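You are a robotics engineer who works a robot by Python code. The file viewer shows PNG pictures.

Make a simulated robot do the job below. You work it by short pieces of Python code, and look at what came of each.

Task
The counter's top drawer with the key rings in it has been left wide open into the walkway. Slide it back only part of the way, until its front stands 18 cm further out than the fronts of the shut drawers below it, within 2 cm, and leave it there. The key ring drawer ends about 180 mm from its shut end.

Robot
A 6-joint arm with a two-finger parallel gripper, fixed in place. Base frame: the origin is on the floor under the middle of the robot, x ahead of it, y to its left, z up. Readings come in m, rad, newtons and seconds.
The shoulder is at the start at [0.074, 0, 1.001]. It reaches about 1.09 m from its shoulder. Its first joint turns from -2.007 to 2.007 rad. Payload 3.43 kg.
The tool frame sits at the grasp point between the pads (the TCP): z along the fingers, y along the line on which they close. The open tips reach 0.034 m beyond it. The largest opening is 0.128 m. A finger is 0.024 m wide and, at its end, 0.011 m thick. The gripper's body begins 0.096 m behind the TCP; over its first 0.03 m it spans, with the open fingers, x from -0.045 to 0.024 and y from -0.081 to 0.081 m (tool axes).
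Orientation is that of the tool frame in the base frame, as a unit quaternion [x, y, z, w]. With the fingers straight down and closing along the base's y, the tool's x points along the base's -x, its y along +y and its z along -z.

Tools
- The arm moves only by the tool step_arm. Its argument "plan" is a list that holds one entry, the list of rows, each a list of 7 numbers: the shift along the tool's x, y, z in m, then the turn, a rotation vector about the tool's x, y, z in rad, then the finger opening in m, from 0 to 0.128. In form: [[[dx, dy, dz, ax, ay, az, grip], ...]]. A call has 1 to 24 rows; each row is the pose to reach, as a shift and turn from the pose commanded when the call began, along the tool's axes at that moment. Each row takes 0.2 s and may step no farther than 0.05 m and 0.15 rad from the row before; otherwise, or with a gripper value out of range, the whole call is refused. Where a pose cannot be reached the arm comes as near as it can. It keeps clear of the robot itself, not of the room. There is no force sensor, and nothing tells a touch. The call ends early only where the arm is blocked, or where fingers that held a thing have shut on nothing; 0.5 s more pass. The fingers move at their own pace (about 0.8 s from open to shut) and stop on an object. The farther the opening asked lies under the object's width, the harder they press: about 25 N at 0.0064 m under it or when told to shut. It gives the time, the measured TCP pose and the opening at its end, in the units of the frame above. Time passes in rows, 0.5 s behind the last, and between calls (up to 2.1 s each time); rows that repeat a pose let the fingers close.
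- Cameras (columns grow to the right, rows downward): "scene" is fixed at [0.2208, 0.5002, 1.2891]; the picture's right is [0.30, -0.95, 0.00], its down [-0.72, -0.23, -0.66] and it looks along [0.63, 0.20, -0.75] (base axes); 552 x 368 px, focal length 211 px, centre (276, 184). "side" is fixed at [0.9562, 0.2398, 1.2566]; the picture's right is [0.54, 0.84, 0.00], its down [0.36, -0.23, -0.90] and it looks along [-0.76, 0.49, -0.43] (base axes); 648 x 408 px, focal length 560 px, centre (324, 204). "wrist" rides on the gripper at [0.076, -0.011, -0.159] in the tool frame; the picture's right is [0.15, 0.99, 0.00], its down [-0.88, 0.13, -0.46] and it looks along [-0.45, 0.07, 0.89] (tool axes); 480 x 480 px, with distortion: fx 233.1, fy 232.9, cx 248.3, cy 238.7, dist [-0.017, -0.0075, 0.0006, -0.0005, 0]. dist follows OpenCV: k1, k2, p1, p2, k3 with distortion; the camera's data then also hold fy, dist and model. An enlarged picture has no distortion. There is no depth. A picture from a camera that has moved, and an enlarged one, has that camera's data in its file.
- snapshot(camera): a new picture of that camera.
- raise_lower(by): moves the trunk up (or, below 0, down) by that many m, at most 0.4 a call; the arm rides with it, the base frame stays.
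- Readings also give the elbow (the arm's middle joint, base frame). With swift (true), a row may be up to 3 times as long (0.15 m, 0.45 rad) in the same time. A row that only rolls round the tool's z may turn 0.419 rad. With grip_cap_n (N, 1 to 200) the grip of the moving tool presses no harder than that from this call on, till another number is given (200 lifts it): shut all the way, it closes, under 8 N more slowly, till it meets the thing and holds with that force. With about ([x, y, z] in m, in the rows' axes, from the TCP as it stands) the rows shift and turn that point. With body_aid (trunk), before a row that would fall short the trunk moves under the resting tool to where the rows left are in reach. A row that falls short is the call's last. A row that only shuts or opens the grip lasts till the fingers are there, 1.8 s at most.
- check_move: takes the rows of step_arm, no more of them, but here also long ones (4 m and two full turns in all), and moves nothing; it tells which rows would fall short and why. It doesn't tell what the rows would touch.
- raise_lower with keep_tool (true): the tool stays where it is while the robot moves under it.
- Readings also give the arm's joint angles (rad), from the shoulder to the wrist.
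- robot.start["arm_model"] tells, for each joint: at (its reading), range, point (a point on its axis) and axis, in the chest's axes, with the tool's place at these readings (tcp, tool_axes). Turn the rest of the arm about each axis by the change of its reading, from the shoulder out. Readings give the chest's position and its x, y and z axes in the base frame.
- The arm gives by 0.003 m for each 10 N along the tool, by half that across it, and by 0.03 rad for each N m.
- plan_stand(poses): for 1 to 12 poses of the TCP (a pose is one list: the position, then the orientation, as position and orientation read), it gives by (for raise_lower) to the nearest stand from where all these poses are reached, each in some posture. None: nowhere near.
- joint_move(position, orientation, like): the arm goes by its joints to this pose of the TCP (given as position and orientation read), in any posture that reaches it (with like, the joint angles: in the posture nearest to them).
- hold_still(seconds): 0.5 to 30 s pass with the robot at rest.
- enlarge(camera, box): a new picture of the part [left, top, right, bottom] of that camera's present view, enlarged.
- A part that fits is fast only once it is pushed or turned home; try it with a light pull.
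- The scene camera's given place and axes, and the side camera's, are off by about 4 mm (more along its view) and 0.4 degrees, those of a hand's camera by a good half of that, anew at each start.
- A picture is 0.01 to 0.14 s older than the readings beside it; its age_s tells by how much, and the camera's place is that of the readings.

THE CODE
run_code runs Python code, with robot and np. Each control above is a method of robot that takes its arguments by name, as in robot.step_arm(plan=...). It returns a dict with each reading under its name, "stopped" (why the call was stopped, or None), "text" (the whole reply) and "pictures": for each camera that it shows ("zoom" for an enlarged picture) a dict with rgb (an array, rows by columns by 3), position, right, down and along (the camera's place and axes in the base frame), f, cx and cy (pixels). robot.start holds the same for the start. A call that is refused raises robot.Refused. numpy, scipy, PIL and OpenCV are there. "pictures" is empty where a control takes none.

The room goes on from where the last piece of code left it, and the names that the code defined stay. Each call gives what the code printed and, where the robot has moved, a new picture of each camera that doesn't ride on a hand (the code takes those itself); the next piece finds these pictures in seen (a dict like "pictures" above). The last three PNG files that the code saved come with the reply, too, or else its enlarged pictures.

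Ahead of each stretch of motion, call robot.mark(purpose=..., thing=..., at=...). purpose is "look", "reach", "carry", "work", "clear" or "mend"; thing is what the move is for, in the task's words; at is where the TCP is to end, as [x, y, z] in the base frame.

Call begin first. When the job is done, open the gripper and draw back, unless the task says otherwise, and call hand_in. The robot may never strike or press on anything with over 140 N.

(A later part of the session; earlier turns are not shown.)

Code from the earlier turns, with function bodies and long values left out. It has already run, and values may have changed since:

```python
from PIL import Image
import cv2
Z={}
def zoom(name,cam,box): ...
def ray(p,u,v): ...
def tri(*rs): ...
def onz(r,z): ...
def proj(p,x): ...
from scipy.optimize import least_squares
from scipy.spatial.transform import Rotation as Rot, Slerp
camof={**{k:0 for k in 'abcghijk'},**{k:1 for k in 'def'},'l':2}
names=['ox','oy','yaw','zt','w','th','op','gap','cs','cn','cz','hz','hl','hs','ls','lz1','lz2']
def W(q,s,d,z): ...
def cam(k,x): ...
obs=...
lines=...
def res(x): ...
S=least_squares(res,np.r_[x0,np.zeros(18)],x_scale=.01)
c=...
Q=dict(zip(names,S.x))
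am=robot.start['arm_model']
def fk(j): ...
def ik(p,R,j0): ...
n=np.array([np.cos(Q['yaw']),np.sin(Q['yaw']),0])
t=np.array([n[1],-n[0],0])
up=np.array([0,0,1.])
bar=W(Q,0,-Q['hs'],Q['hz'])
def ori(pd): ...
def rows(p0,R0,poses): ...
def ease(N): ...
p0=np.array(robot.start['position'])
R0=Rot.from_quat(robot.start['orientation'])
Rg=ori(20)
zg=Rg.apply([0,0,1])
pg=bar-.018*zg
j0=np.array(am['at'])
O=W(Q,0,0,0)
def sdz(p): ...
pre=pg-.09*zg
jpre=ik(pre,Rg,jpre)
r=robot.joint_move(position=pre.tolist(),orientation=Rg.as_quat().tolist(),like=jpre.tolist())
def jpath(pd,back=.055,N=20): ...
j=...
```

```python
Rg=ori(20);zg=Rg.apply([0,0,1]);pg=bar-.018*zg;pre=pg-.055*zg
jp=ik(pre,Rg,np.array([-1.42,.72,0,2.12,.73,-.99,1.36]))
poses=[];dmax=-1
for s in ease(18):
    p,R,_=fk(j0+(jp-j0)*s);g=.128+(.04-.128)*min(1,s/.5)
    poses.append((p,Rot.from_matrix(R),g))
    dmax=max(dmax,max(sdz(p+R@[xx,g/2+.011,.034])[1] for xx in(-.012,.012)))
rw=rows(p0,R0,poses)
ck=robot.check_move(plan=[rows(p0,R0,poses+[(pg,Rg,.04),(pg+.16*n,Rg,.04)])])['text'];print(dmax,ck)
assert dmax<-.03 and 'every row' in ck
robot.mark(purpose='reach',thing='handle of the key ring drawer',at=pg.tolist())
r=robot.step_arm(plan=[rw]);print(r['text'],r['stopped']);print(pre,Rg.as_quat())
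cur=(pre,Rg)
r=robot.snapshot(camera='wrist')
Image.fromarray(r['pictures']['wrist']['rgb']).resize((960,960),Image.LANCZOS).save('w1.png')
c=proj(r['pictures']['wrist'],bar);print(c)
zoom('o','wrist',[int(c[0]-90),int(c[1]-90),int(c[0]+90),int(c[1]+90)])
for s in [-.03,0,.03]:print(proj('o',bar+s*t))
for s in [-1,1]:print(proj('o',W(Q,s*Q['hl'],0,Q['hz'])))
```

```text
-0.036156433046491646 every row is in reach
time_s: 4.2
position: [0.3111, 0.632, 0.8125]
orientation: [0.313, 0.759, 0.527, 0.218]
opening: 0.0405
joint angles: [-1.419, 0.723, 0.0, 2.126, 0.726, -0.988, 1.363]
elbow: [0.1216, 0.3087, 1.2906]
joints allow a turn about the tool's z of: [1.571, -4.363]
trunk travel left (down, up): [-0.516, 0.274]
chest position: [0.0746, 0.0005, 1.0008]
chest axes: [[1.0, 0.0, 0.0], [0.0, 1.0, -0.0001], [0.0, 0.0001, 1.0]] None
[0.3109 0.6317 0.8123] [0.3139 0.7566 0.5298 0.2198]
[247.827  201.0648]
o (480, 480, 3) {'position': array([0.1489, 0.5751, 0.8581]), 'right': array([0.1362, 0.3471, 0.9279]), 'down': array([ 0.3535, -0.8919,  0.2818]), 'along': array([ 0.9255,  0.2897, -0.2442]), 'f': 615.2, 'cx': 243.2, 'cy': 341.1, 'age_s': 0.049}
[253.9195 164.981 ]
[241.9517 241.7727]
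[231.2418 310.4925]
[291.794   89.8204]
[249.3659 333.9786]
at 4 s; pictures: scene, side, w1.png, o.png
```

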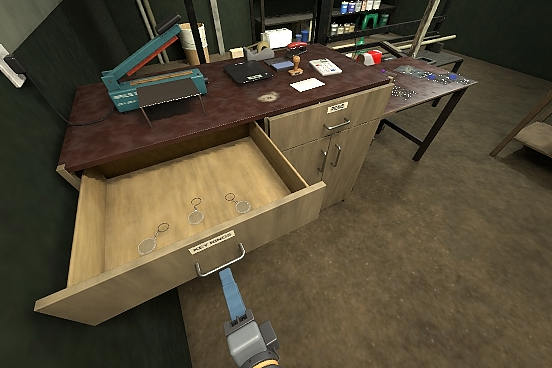

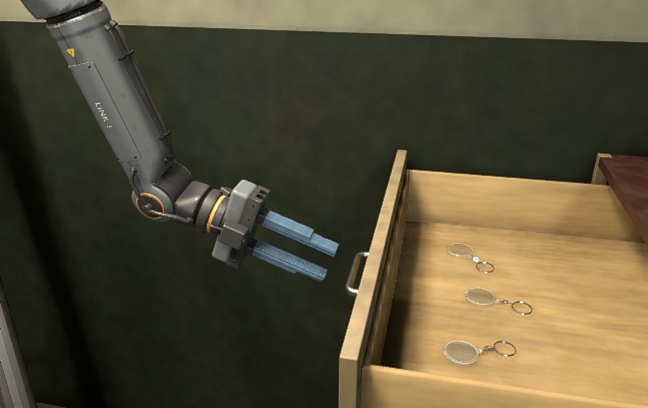

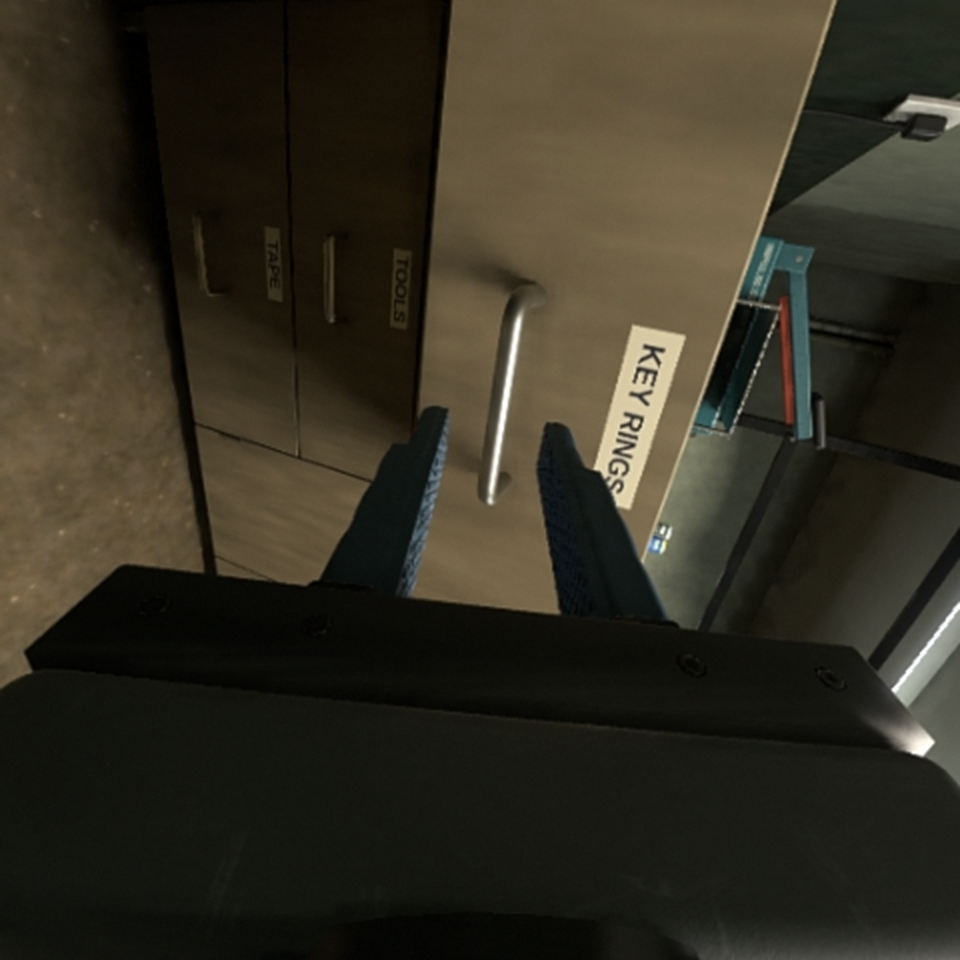

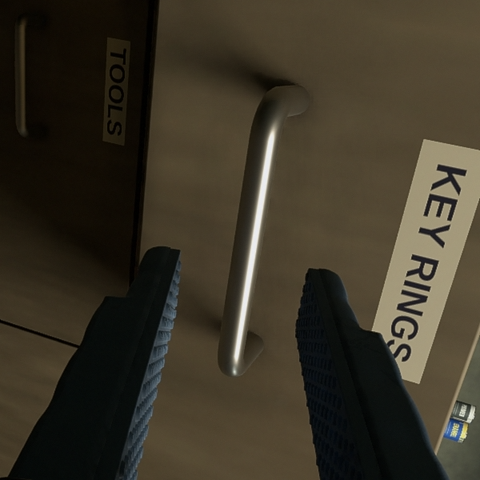

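```python
camof['o']=2
obs+= [(lambda q:(-q['ls'],0,q['lz2']),[('o',423,139)]),(lambda q:(q['ls'],0,q['lz1']),[('o',420,383)]),
(lambda q:(-q['hl'],0,q['hz']),[('o',295,101)]),(lambda q:(q['hl'],0,q['hz']),[('o',250,341)])]
lines[0][1].extend([('o',257,165),('o',236,310)])
S=least_squares(res,S.x,x_scale=.01)
sd=np.sqrt(np.diag(np.linalg.inv(S.jac.T@S.jac)))
for a,b,c in zip(names,S.x,sd):print(a,round(b,4),round(c,4))
print(S.x[len(names):].reshape(3,6),S.cost,np.abs(S.fun).max())
Q=dict(zip(names,S.x));print(bar,W(Q,0,-Q['hs'],Q['hz']))
zoom('p','wrist',[50,60,270,290]);camof['p']=2
im=np.clip((Z['p']['rgb']/255.)**.55*255*1.2,0,255).astype(np.uint8);Image.fromarray(im).resize((960,960),Image.LANCZOS).save('p.png')
zoom('q','side',[270,215,390,305]);camof['q']=1
zoom('r','scene',[290,110,400,220]);camof['r']=0
pm=np.array(r['position']) if 'position' in r else pre
for sy in(-1,1):
    for sx in (-1,1):print(proj(cam('q',S.x),pre+Rg.apply([sx*.012,sy*.0202,.034])))
```

```text
ox 0.3837 0.0018
oy 0.7021 0.0009
yaw 0.7848 0.0028
zt 0.884 0.0015
w 0.6081 0.0032
th 0.0178 0.0004
op 0.3389 0.0022
gap 0.0047 0.0011
cs -0.306 0.0018
cn 0.3582 0.0021
cz 0.9032 0.0019
hz 0.7882 0.0016
hl 0.0548 0.0004
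hs 0.0342 0.0005
ls 0.0499 0.0003
lz1 0.8674 0.0014
lz2 0.841 0.0015
[[ 0.0016 -0.0044 -0.0009 -0.0004 -0.0078  0.0027]
 [-0.0016  0.0003  0.003  -0.0012  0.0012  0.0015]
 [-0.0003 -0.0018  0.0015  0.0009 -0.0024 -0.0008]] 9.945657905314263 1.5652052508951793
[0.3595 0.6801 0.7874] [0.3595 0.6779 0.7882]
p (480, 480, 3) {'position': array([0.1489, 0.5751, 0.8581]), 'right': array([0.1362, 0.3471, 0.9279]), 'down': array([ 0.3535, -0.8919,  0.2818]), 'along': array([ 0.9255,  0.2897, -0.2442]), 'f': 469.1, 'cx': 425.3, 'cy': 375.0, 'age_s': 0.049}
q (408, 648, 3) {'position': array([0.9562, 0.2398, 1.2566]), 'right': array([0.5415, 0.8407, 0.    ]), 'down': array([ 0.3596, -0.2316, -0.9039]), 'along': array([-0.7599,  0.4895, -0.4277]), 'f': 2540.9, 'cx': 296.8, 'cy': -49.9, 'age_s': 0.018}
r (368, 552, 3) {'position': array([0.2208, 0.5002, 1.2891]), 'right': array([ 0.3009, -0.9536,  0.    ]), 'down': array([-0.7164, -0.2261, -0.66  ]), 'along': array([ 0.6294,  0.1986, -0.7512]), 'f': 706.0, 'cx': 45.2, 'cy': 247.6, 'age_s': 0.033}
[304.5615 279.393 ]
[318.8589 242.747 ]
[345.1096 187.7083]
[358.7297 152.5   ]
at 4 s; pictures: p.png, q.png, r.png
```

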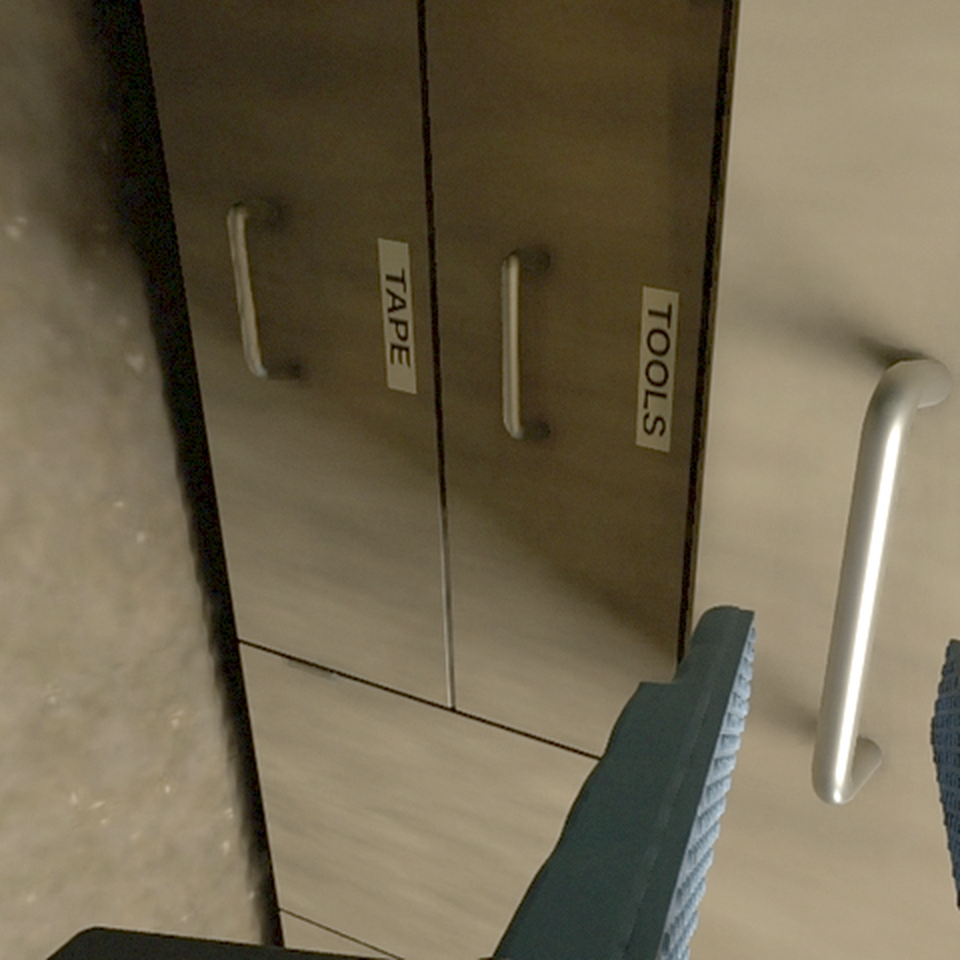

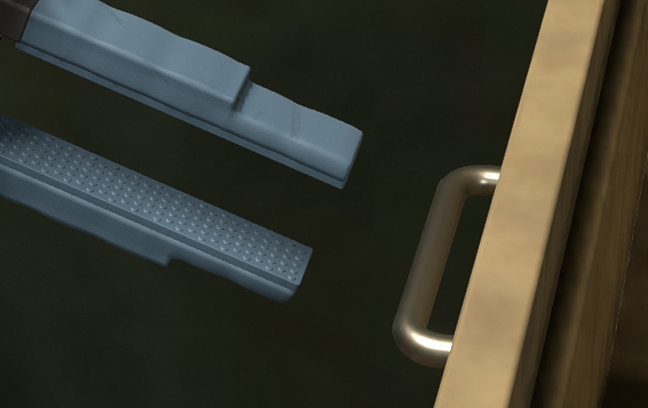

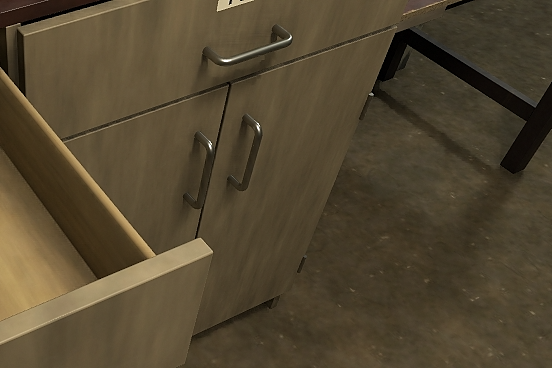

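```python
n=np.array([np.cos(Q['yaw']),np.sin(Q['yaw']),0]);t=np.array([n[1],-n[0],0]);O=W(Q,0,0,0)
def ond(k,u,v,dd):
    o,d=ray(cam(k,S.x),u,v);return sdz(o+d*((dd-(o-O)@n)/(d@n)))
for nm,(u,v) in dict(toolsA=(643,287),toolsB=(636,444),tapeA=(408,242),tapeB=(416,393),footA=(540,260),footB=(540,431),seam=(452,708)).items():
    print(nm,ond('p',u/2,v/2,Q['op']))
bar=W(Q,0,-Q['hs'],Q['hz']);pg=bar-.018*zg
poses=[(pre+(pg-pre)*s,Rg,g) for s,g in zip(ease(5),[.04,.036,.032,.032,.032])]+[(pg,Rg,0.)]
r=robot.step_arm(plan=[rows(*cur,poses)]);print(r['text'],r['stopped'],pg);cur=(pg,Rg)
zoom('s','side',[290,215,410,305]);camof['s']=1
zoom('t','wrist',[150,110,350,310]);camof['t']=2
```

```text
toolsA [-0.0484  0.3389  0.4957]
toolsB [0.0511 0.3389 0.4958]
tapeA [-0.0496  0.3389  0.307 ]
tapeB [0.051  0.3389 0.3066]
footA [-0.0533  0.3389  0.4164]
footB [0.0575 0.3389 0.4164]
seam [0.3067 0.3389 0.3265]
time_s: 6.3
position: [0.348, 0.6665, 0.7961]
orientation: [0.312, 0.757, 0.53, 0.22]
opening: 0.0108
joint angles: [-1.36, 0.801, 0.0, 1.997, 0.681, -0.941, 1.34]
elbow: [0.1433, 0.3211, 1.2625]
joints allow a turn about the tool's z of: [1.571, -4.363]
trunk travel left (down, up): [-0.516, 0.274]
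chest position: [0.0746, 0.0003, 1.0008]
chest axes: [[1.0, -0.0001, 0.0], [0.0001, 1.0, 0.0], [0.0, 0.0, 1.0]] None [0.3475 0.6659 0.7944]
s (408, 648, 3) {'position': array([0.9562, 0.2398, 1.2566]), 'right': array([0.5415, 0.8407, 0.    ]), 'down': array([ 0.3596, -0.2316, -0.9039]), 'along': array([-0.7599,  0.4895, -0.4277]), 'f': 2540.9, 'cx': 206.1, 'cy': -49.9, 'age_s': 0.042}
t (480, 480, 3) {'position': array([0.1861, 0.6115, 0.8417]), 'right': array([0.1325, 0.3452, 0.9291]), 'down': array([ 0.3521, -0.8926,  0.2814]), 'along': array([ 0.9265,  0.2899, -0.2399]), 'f': 553.3, 'cx': 235.5, 'cy': 309.5, 'age_s': 0.04}
at 6 s; pictures: scene, side, s.png, t.png
```

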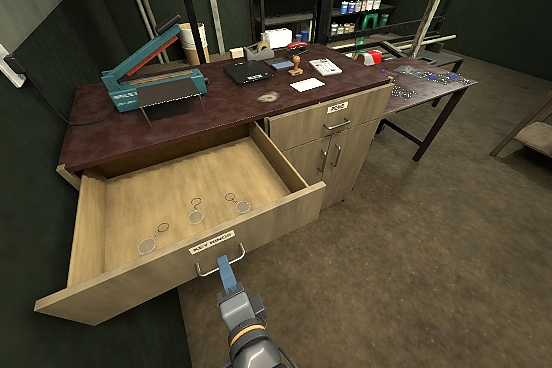

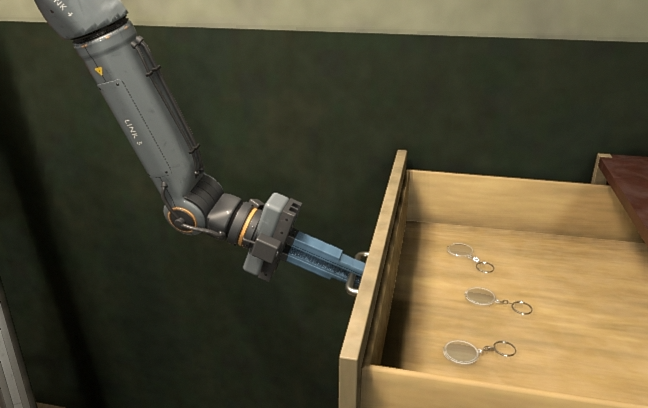

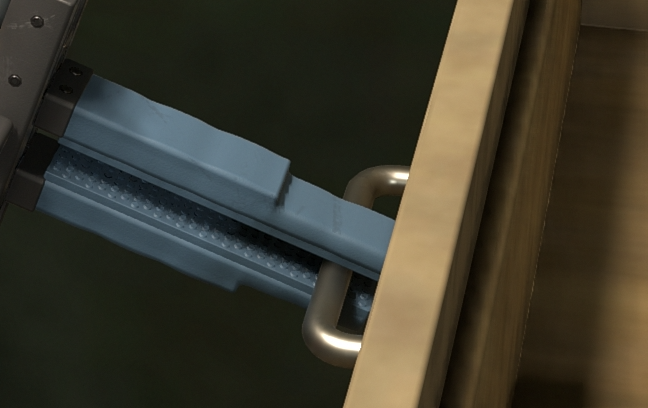

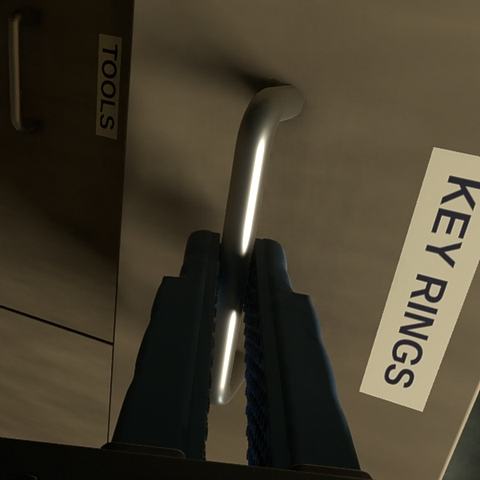

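```python
pe=pg+(Q['op']-.18)*n+.001*up
robot.mark(purpose='work',thing='key ring drawer',at=pe.tolist())
poses=[(pg+(pe-pg)*s,Rg,0.) for s in ease(14)]
r=robot.step_arm(plan=[rows(*cur,poses)]);print(r['text'],r['stopped'],pe);cur=(pe,Rg)
zoom('u','side',[440,130,648,408]);camof['u']=1
zoom('v','scene',[230,100,320,160]);camof['v']=0
zoom('w','wrist',[150,110,350,310]);camof['w']=2
for k in 'uv':
    for s in(-1,1):print(k,s,proj(cam(k,S.x),W(Q,s*Q['w']/2,Q['op']-.18,Q['zt'])))
```

```text
time_s: 9.4
position: [0.4593, 0.777, 0.7964]
orientation: [0.313, 0.758, 0.528, 0.22]
opening: 0.0108
joint angles: [-1.227, 0.977, 0.0, 1.546, 0.688, -0.686, 1.164]
elbow: [0.198, 0.3472, 1.2021]
joints allow a turn about the tool's z of: [1.745, -4.189]
trunk travel left (down, up): [-0.516, 0.274]
chest position: [0.0746, 0.0003, 1.0008]
chest axes: [[1.0, -0.0001, 0.0], [0.0001, 1.0, 0.0], [0.0, 0.0, 1.0]] None [0.4599 0.7782 0.7954]
u (408, 648, 3) {'position': array([0.9562, 0.2398, 1.2566]), 'right': array([0.5415, 0.8407, 0.    ]), 'down': array([ 0.3596, -0.2316, -0.9039]), 'along': array([-0.7599,  0.4895, -0.4277]), 'f': 822.6, 'cx': 172.5, 'cy': 108.6, 'age_s': 0.028}
v (368, 552, 3) {'position': array([0.2208, 0.5002, 1.2891]), 'right': array([ 0.3009, -0.9536,  0.    ]), 'down': array([-0.7164, -0.2261, -0.66  ]), 'along': array([ 0.6294,  0.1986, -0.7512]), 'f': 1294.3, 'cx': 282.1, 'cy': 515.2, 'age_s': 0.043}
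w (480, 480, 3) {'position': array([0.2948, 0.722 , 0.8409]), 'right': array([0.1357, 0.3499, 0.9269]), 'down': array([ 0.3512, -0.8918,  0.2852]), 'along': array([ 0.9264,  0.2868, -0.244 ]), 'f': 553.3, 'cx': 235.5, 'cy': 309.5, 'age_s': 0.026}
u -1 [405.007  37.835]
u 1 [442.7016 368.7465]
v -1 [-1103.9383   829.843 ]
v 1 [397.0146 306.3287]
at 9 s; pictures: scene, side, u.png, v.png, w.png
```

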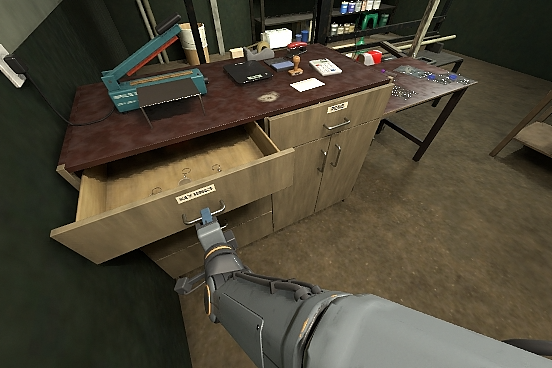

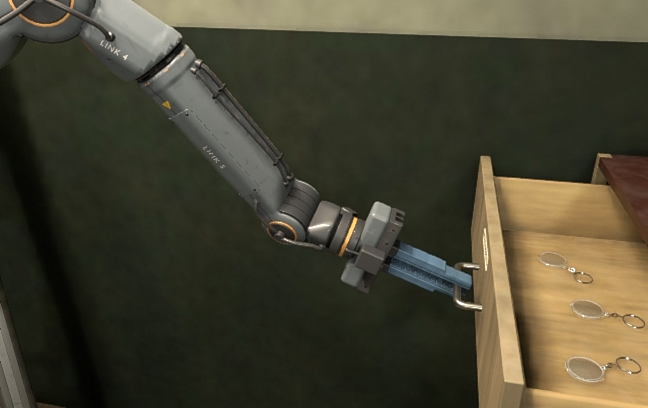

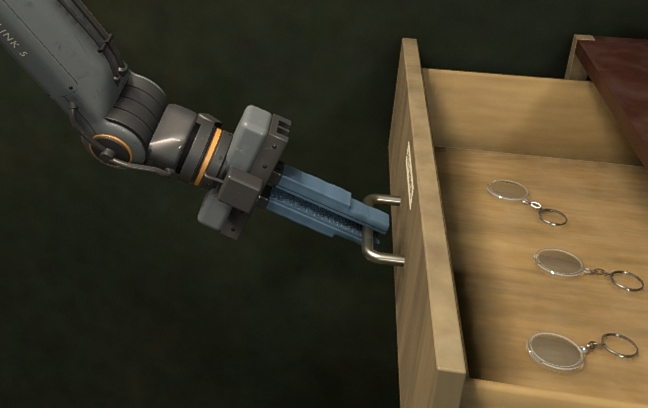

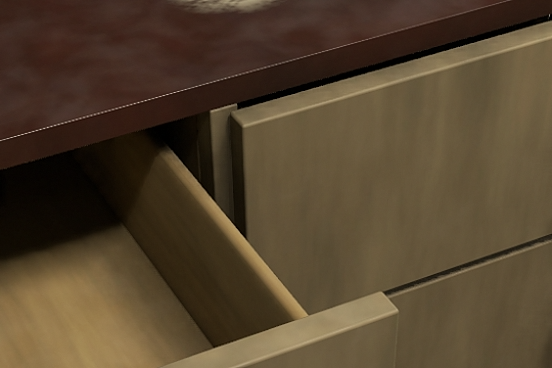

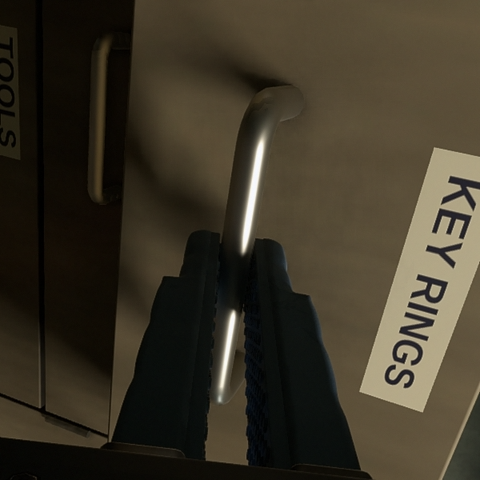

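```python
for k,u,v in [('u',402,38),('u',438,369),('v',399,311)]:
    x=sdz(onz(ray(cam(k,S.x),u,v),Q['zt']));print(k,x,'out',Q['op']-x[1])
X=tri(ray(cam('p',S.x),678/2,292/2),ray(cam('w',S.x),17,28));print(sdz(X[0]),X[1])
X=tri(ray(cam('p',S.x),668/2,451/2),ray(cam('w',S.x),21,160));print(sdz(X[0]),X[1])
zoom('x','scene',[130,170,310,290]);camof['x']=0
zoom('y','wrist',[20,40,280,310]);camof['y']=2
for k in 'xy':
    im=np.clip((Z[k]['rgb']/255.)**.6*255*1.2,0,255).astype(np.uint8);Image.fromarray(im).resize((im.shape[1]*2,im.shape[0]*2),Image.LANCZOS).save(k+'.png')
print(proj(cam('x',S.x),W(Q,.3067,.3389,.3265))*2,proj(cam('y',S.x),W(Q,.3067,.3389,.3265))*2)
```

```text
u [-0.3027  0.1551  0.884 ] out 0.18375602830978954
u [0.3049 0.156  0.884 ] out 0.18289218511594338
v [0.3031 0.1554 0.884 ] out 0.18347298286467606
[-0.0504  0.3349  0.5237] [0.0009, 0.0009]
[0.0506 0.3409 0.5198] [0.0007, 0.0007]
x (368, 552, 3) {'position': array([0.2208, 0.5002, 1.2891]), 'right': array([ 0.3009, -0.9536,  0.    ]), 'down': array([-0.7164, -0.2261, -0.66  ]), 'along': array([ 0.6294,  0.1986, -0.7512]), 'f': 647.1, 'cx': 447.7, 'cy': 42.9, 'age_s': 0.043}
y (480, 480, 3) {'position': array([0.2948, 0.722 , 0.8409]), 'right': array([0.1357, 0.3499, 0.9269]), 'down': array([ 0.3512, -0.8918,  0.2852]), 'along': array([ 0.9264,  0.2868, -0.244 ]), 'f': 392.6, 'cx': 416.9, 'cy': 356.7, 'age_s': 0.026}
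[873.4283 247.6327] [335.7812 769.0112]
at 9 s; pictures: x.png, y.png
```

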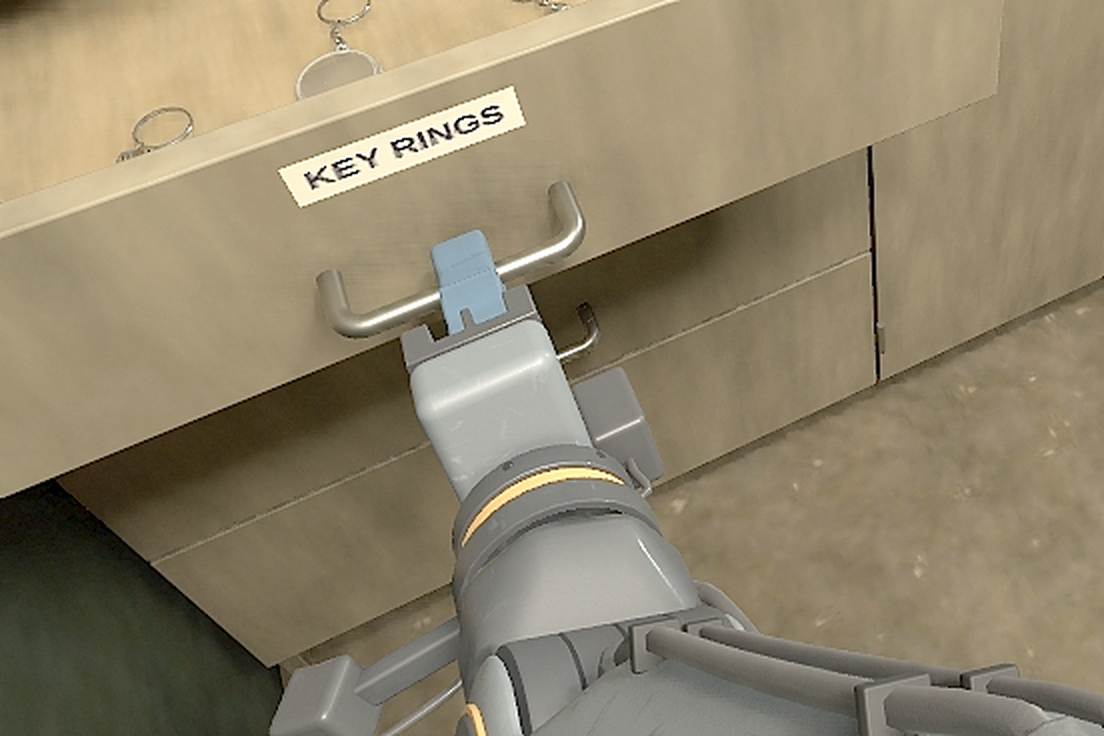

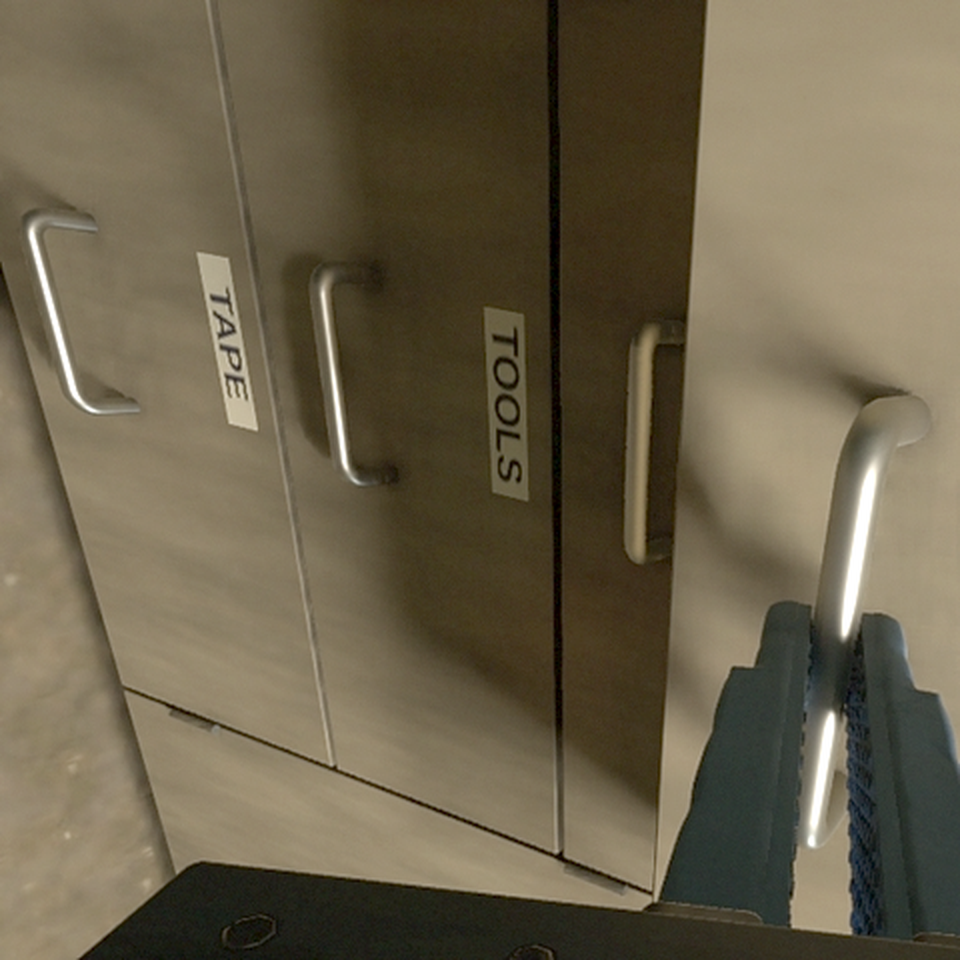

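```python
pc=pe-.11*zg
robot.mark(purpose='clear',thing='key ring drawer',at=pc.tolist())
poses=[(pe,Rg,.036)]+[(pe+(pc-pe)*s,Rg,.036 if s<.5 else .08) for s in ease(7)]
r=robot.step_arm(plan=[rows(*cur,poses)]);print(r['text'],r['stopped']);cur=(pc,Rg)
zoom('u2','side',[440,130,648,408]);camof['u2']=1
zoom('v2','scene',[230,100,320,160]);camof['v2']=0
for a,b,(u,v) in [('u','u2',(402,38)),('u','u2',(438,369)),('v','v2',(399,311))]:
    m=cv2.matchTemplate(Z[b]['rgb'],Z[a]['rgb'][v-18:v+18,u-18:u+18],cv2.TM_SQDIFF);l=np.array(cv2.minMaxLoc(m)[2])+18
    print(l,'out',Q['op']-sdz(onz(ray(cam(b,S.x),*l),Q['zt']))[1])
```

```text
time_s: 11.8
position: [0.3856, 0.7039, 0.8326]
orientation: [0.314, 0.756, 0.53, 0.22]
opening: 0.0793
joint angles: [-1.309, 0.777, 0.0, 1.878, 0.703, -0.82, 1.243]
elbow: [0.1591, 0.3117, 1.2719]
joints allow a turn about the tool's z of: [1.745, -4.189]
trunk travel left (down, up): [-0.516, 0.274]
chest position: [0.0746, 0.0004, 1.0008]
chest axes: [[1.0, 0.0, 0.0001], [0.0, 1.0, -0.0001], [-0.0001, 0.0001, 1.0]] None
u2 (408, 648, 3) {'position': array([0.9562, 0.2398, 1.2566]), 'right': array([0.5415, 0.8407, 0.    ]), 'down': array([ 0.3596, -0.2316, -0.9039]), 'along': array([-0.7599,  0.4895, -0.4277]), 'f': 822.6, 'cx': 172.5, 'cy': 108.6, 'age_s': 0.018}
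v2 (368, 552, 3) {'position': array([0.2208, 0.5002, 1.2891]), 'right': array([ 0.3009, -0.9536,  0.    ]), 'down': array([-0.7164, -0.2261, -0.66  ]), 'along': array([ 0.6294,  0.1986, -0.7512]), 'f': 1294.3, 'cx': 282.1, 'cy': 515.2, 'age_s': 0.033}
[402  38] out 0.18375602830978954
[438 369] out 0.18289218511594338
[399 311] out 0.18347298286467606
at 12 s; pictures: scene, side, u2.png, v2.png
```

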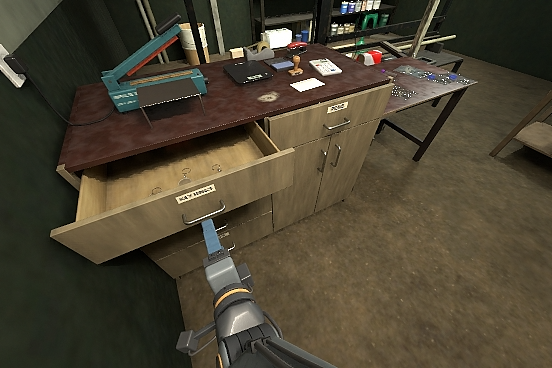

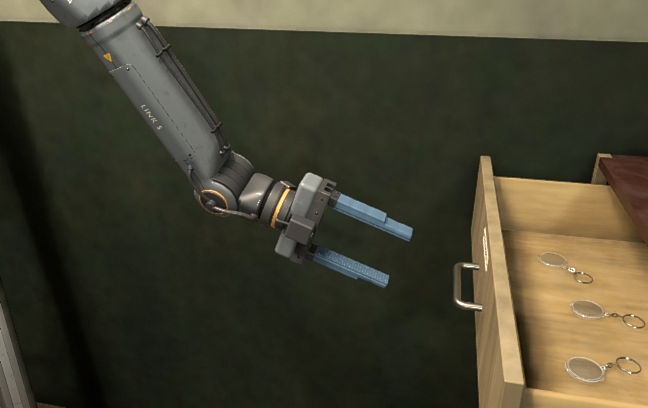

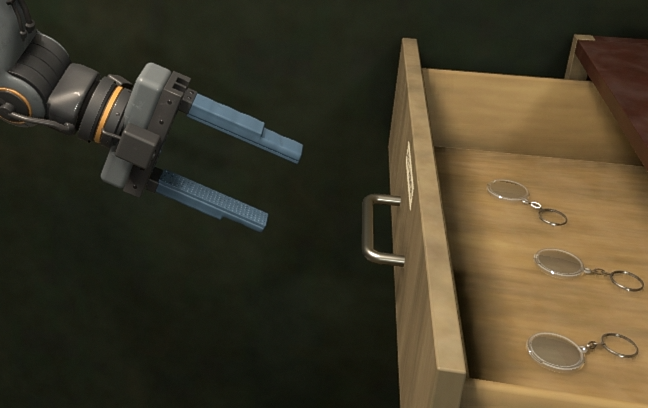

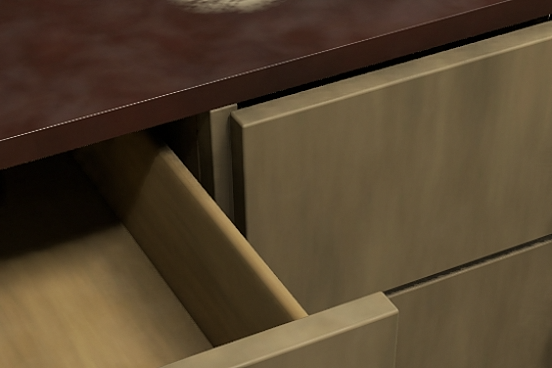

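Request:
hand_in()

```text
Handed in.
```

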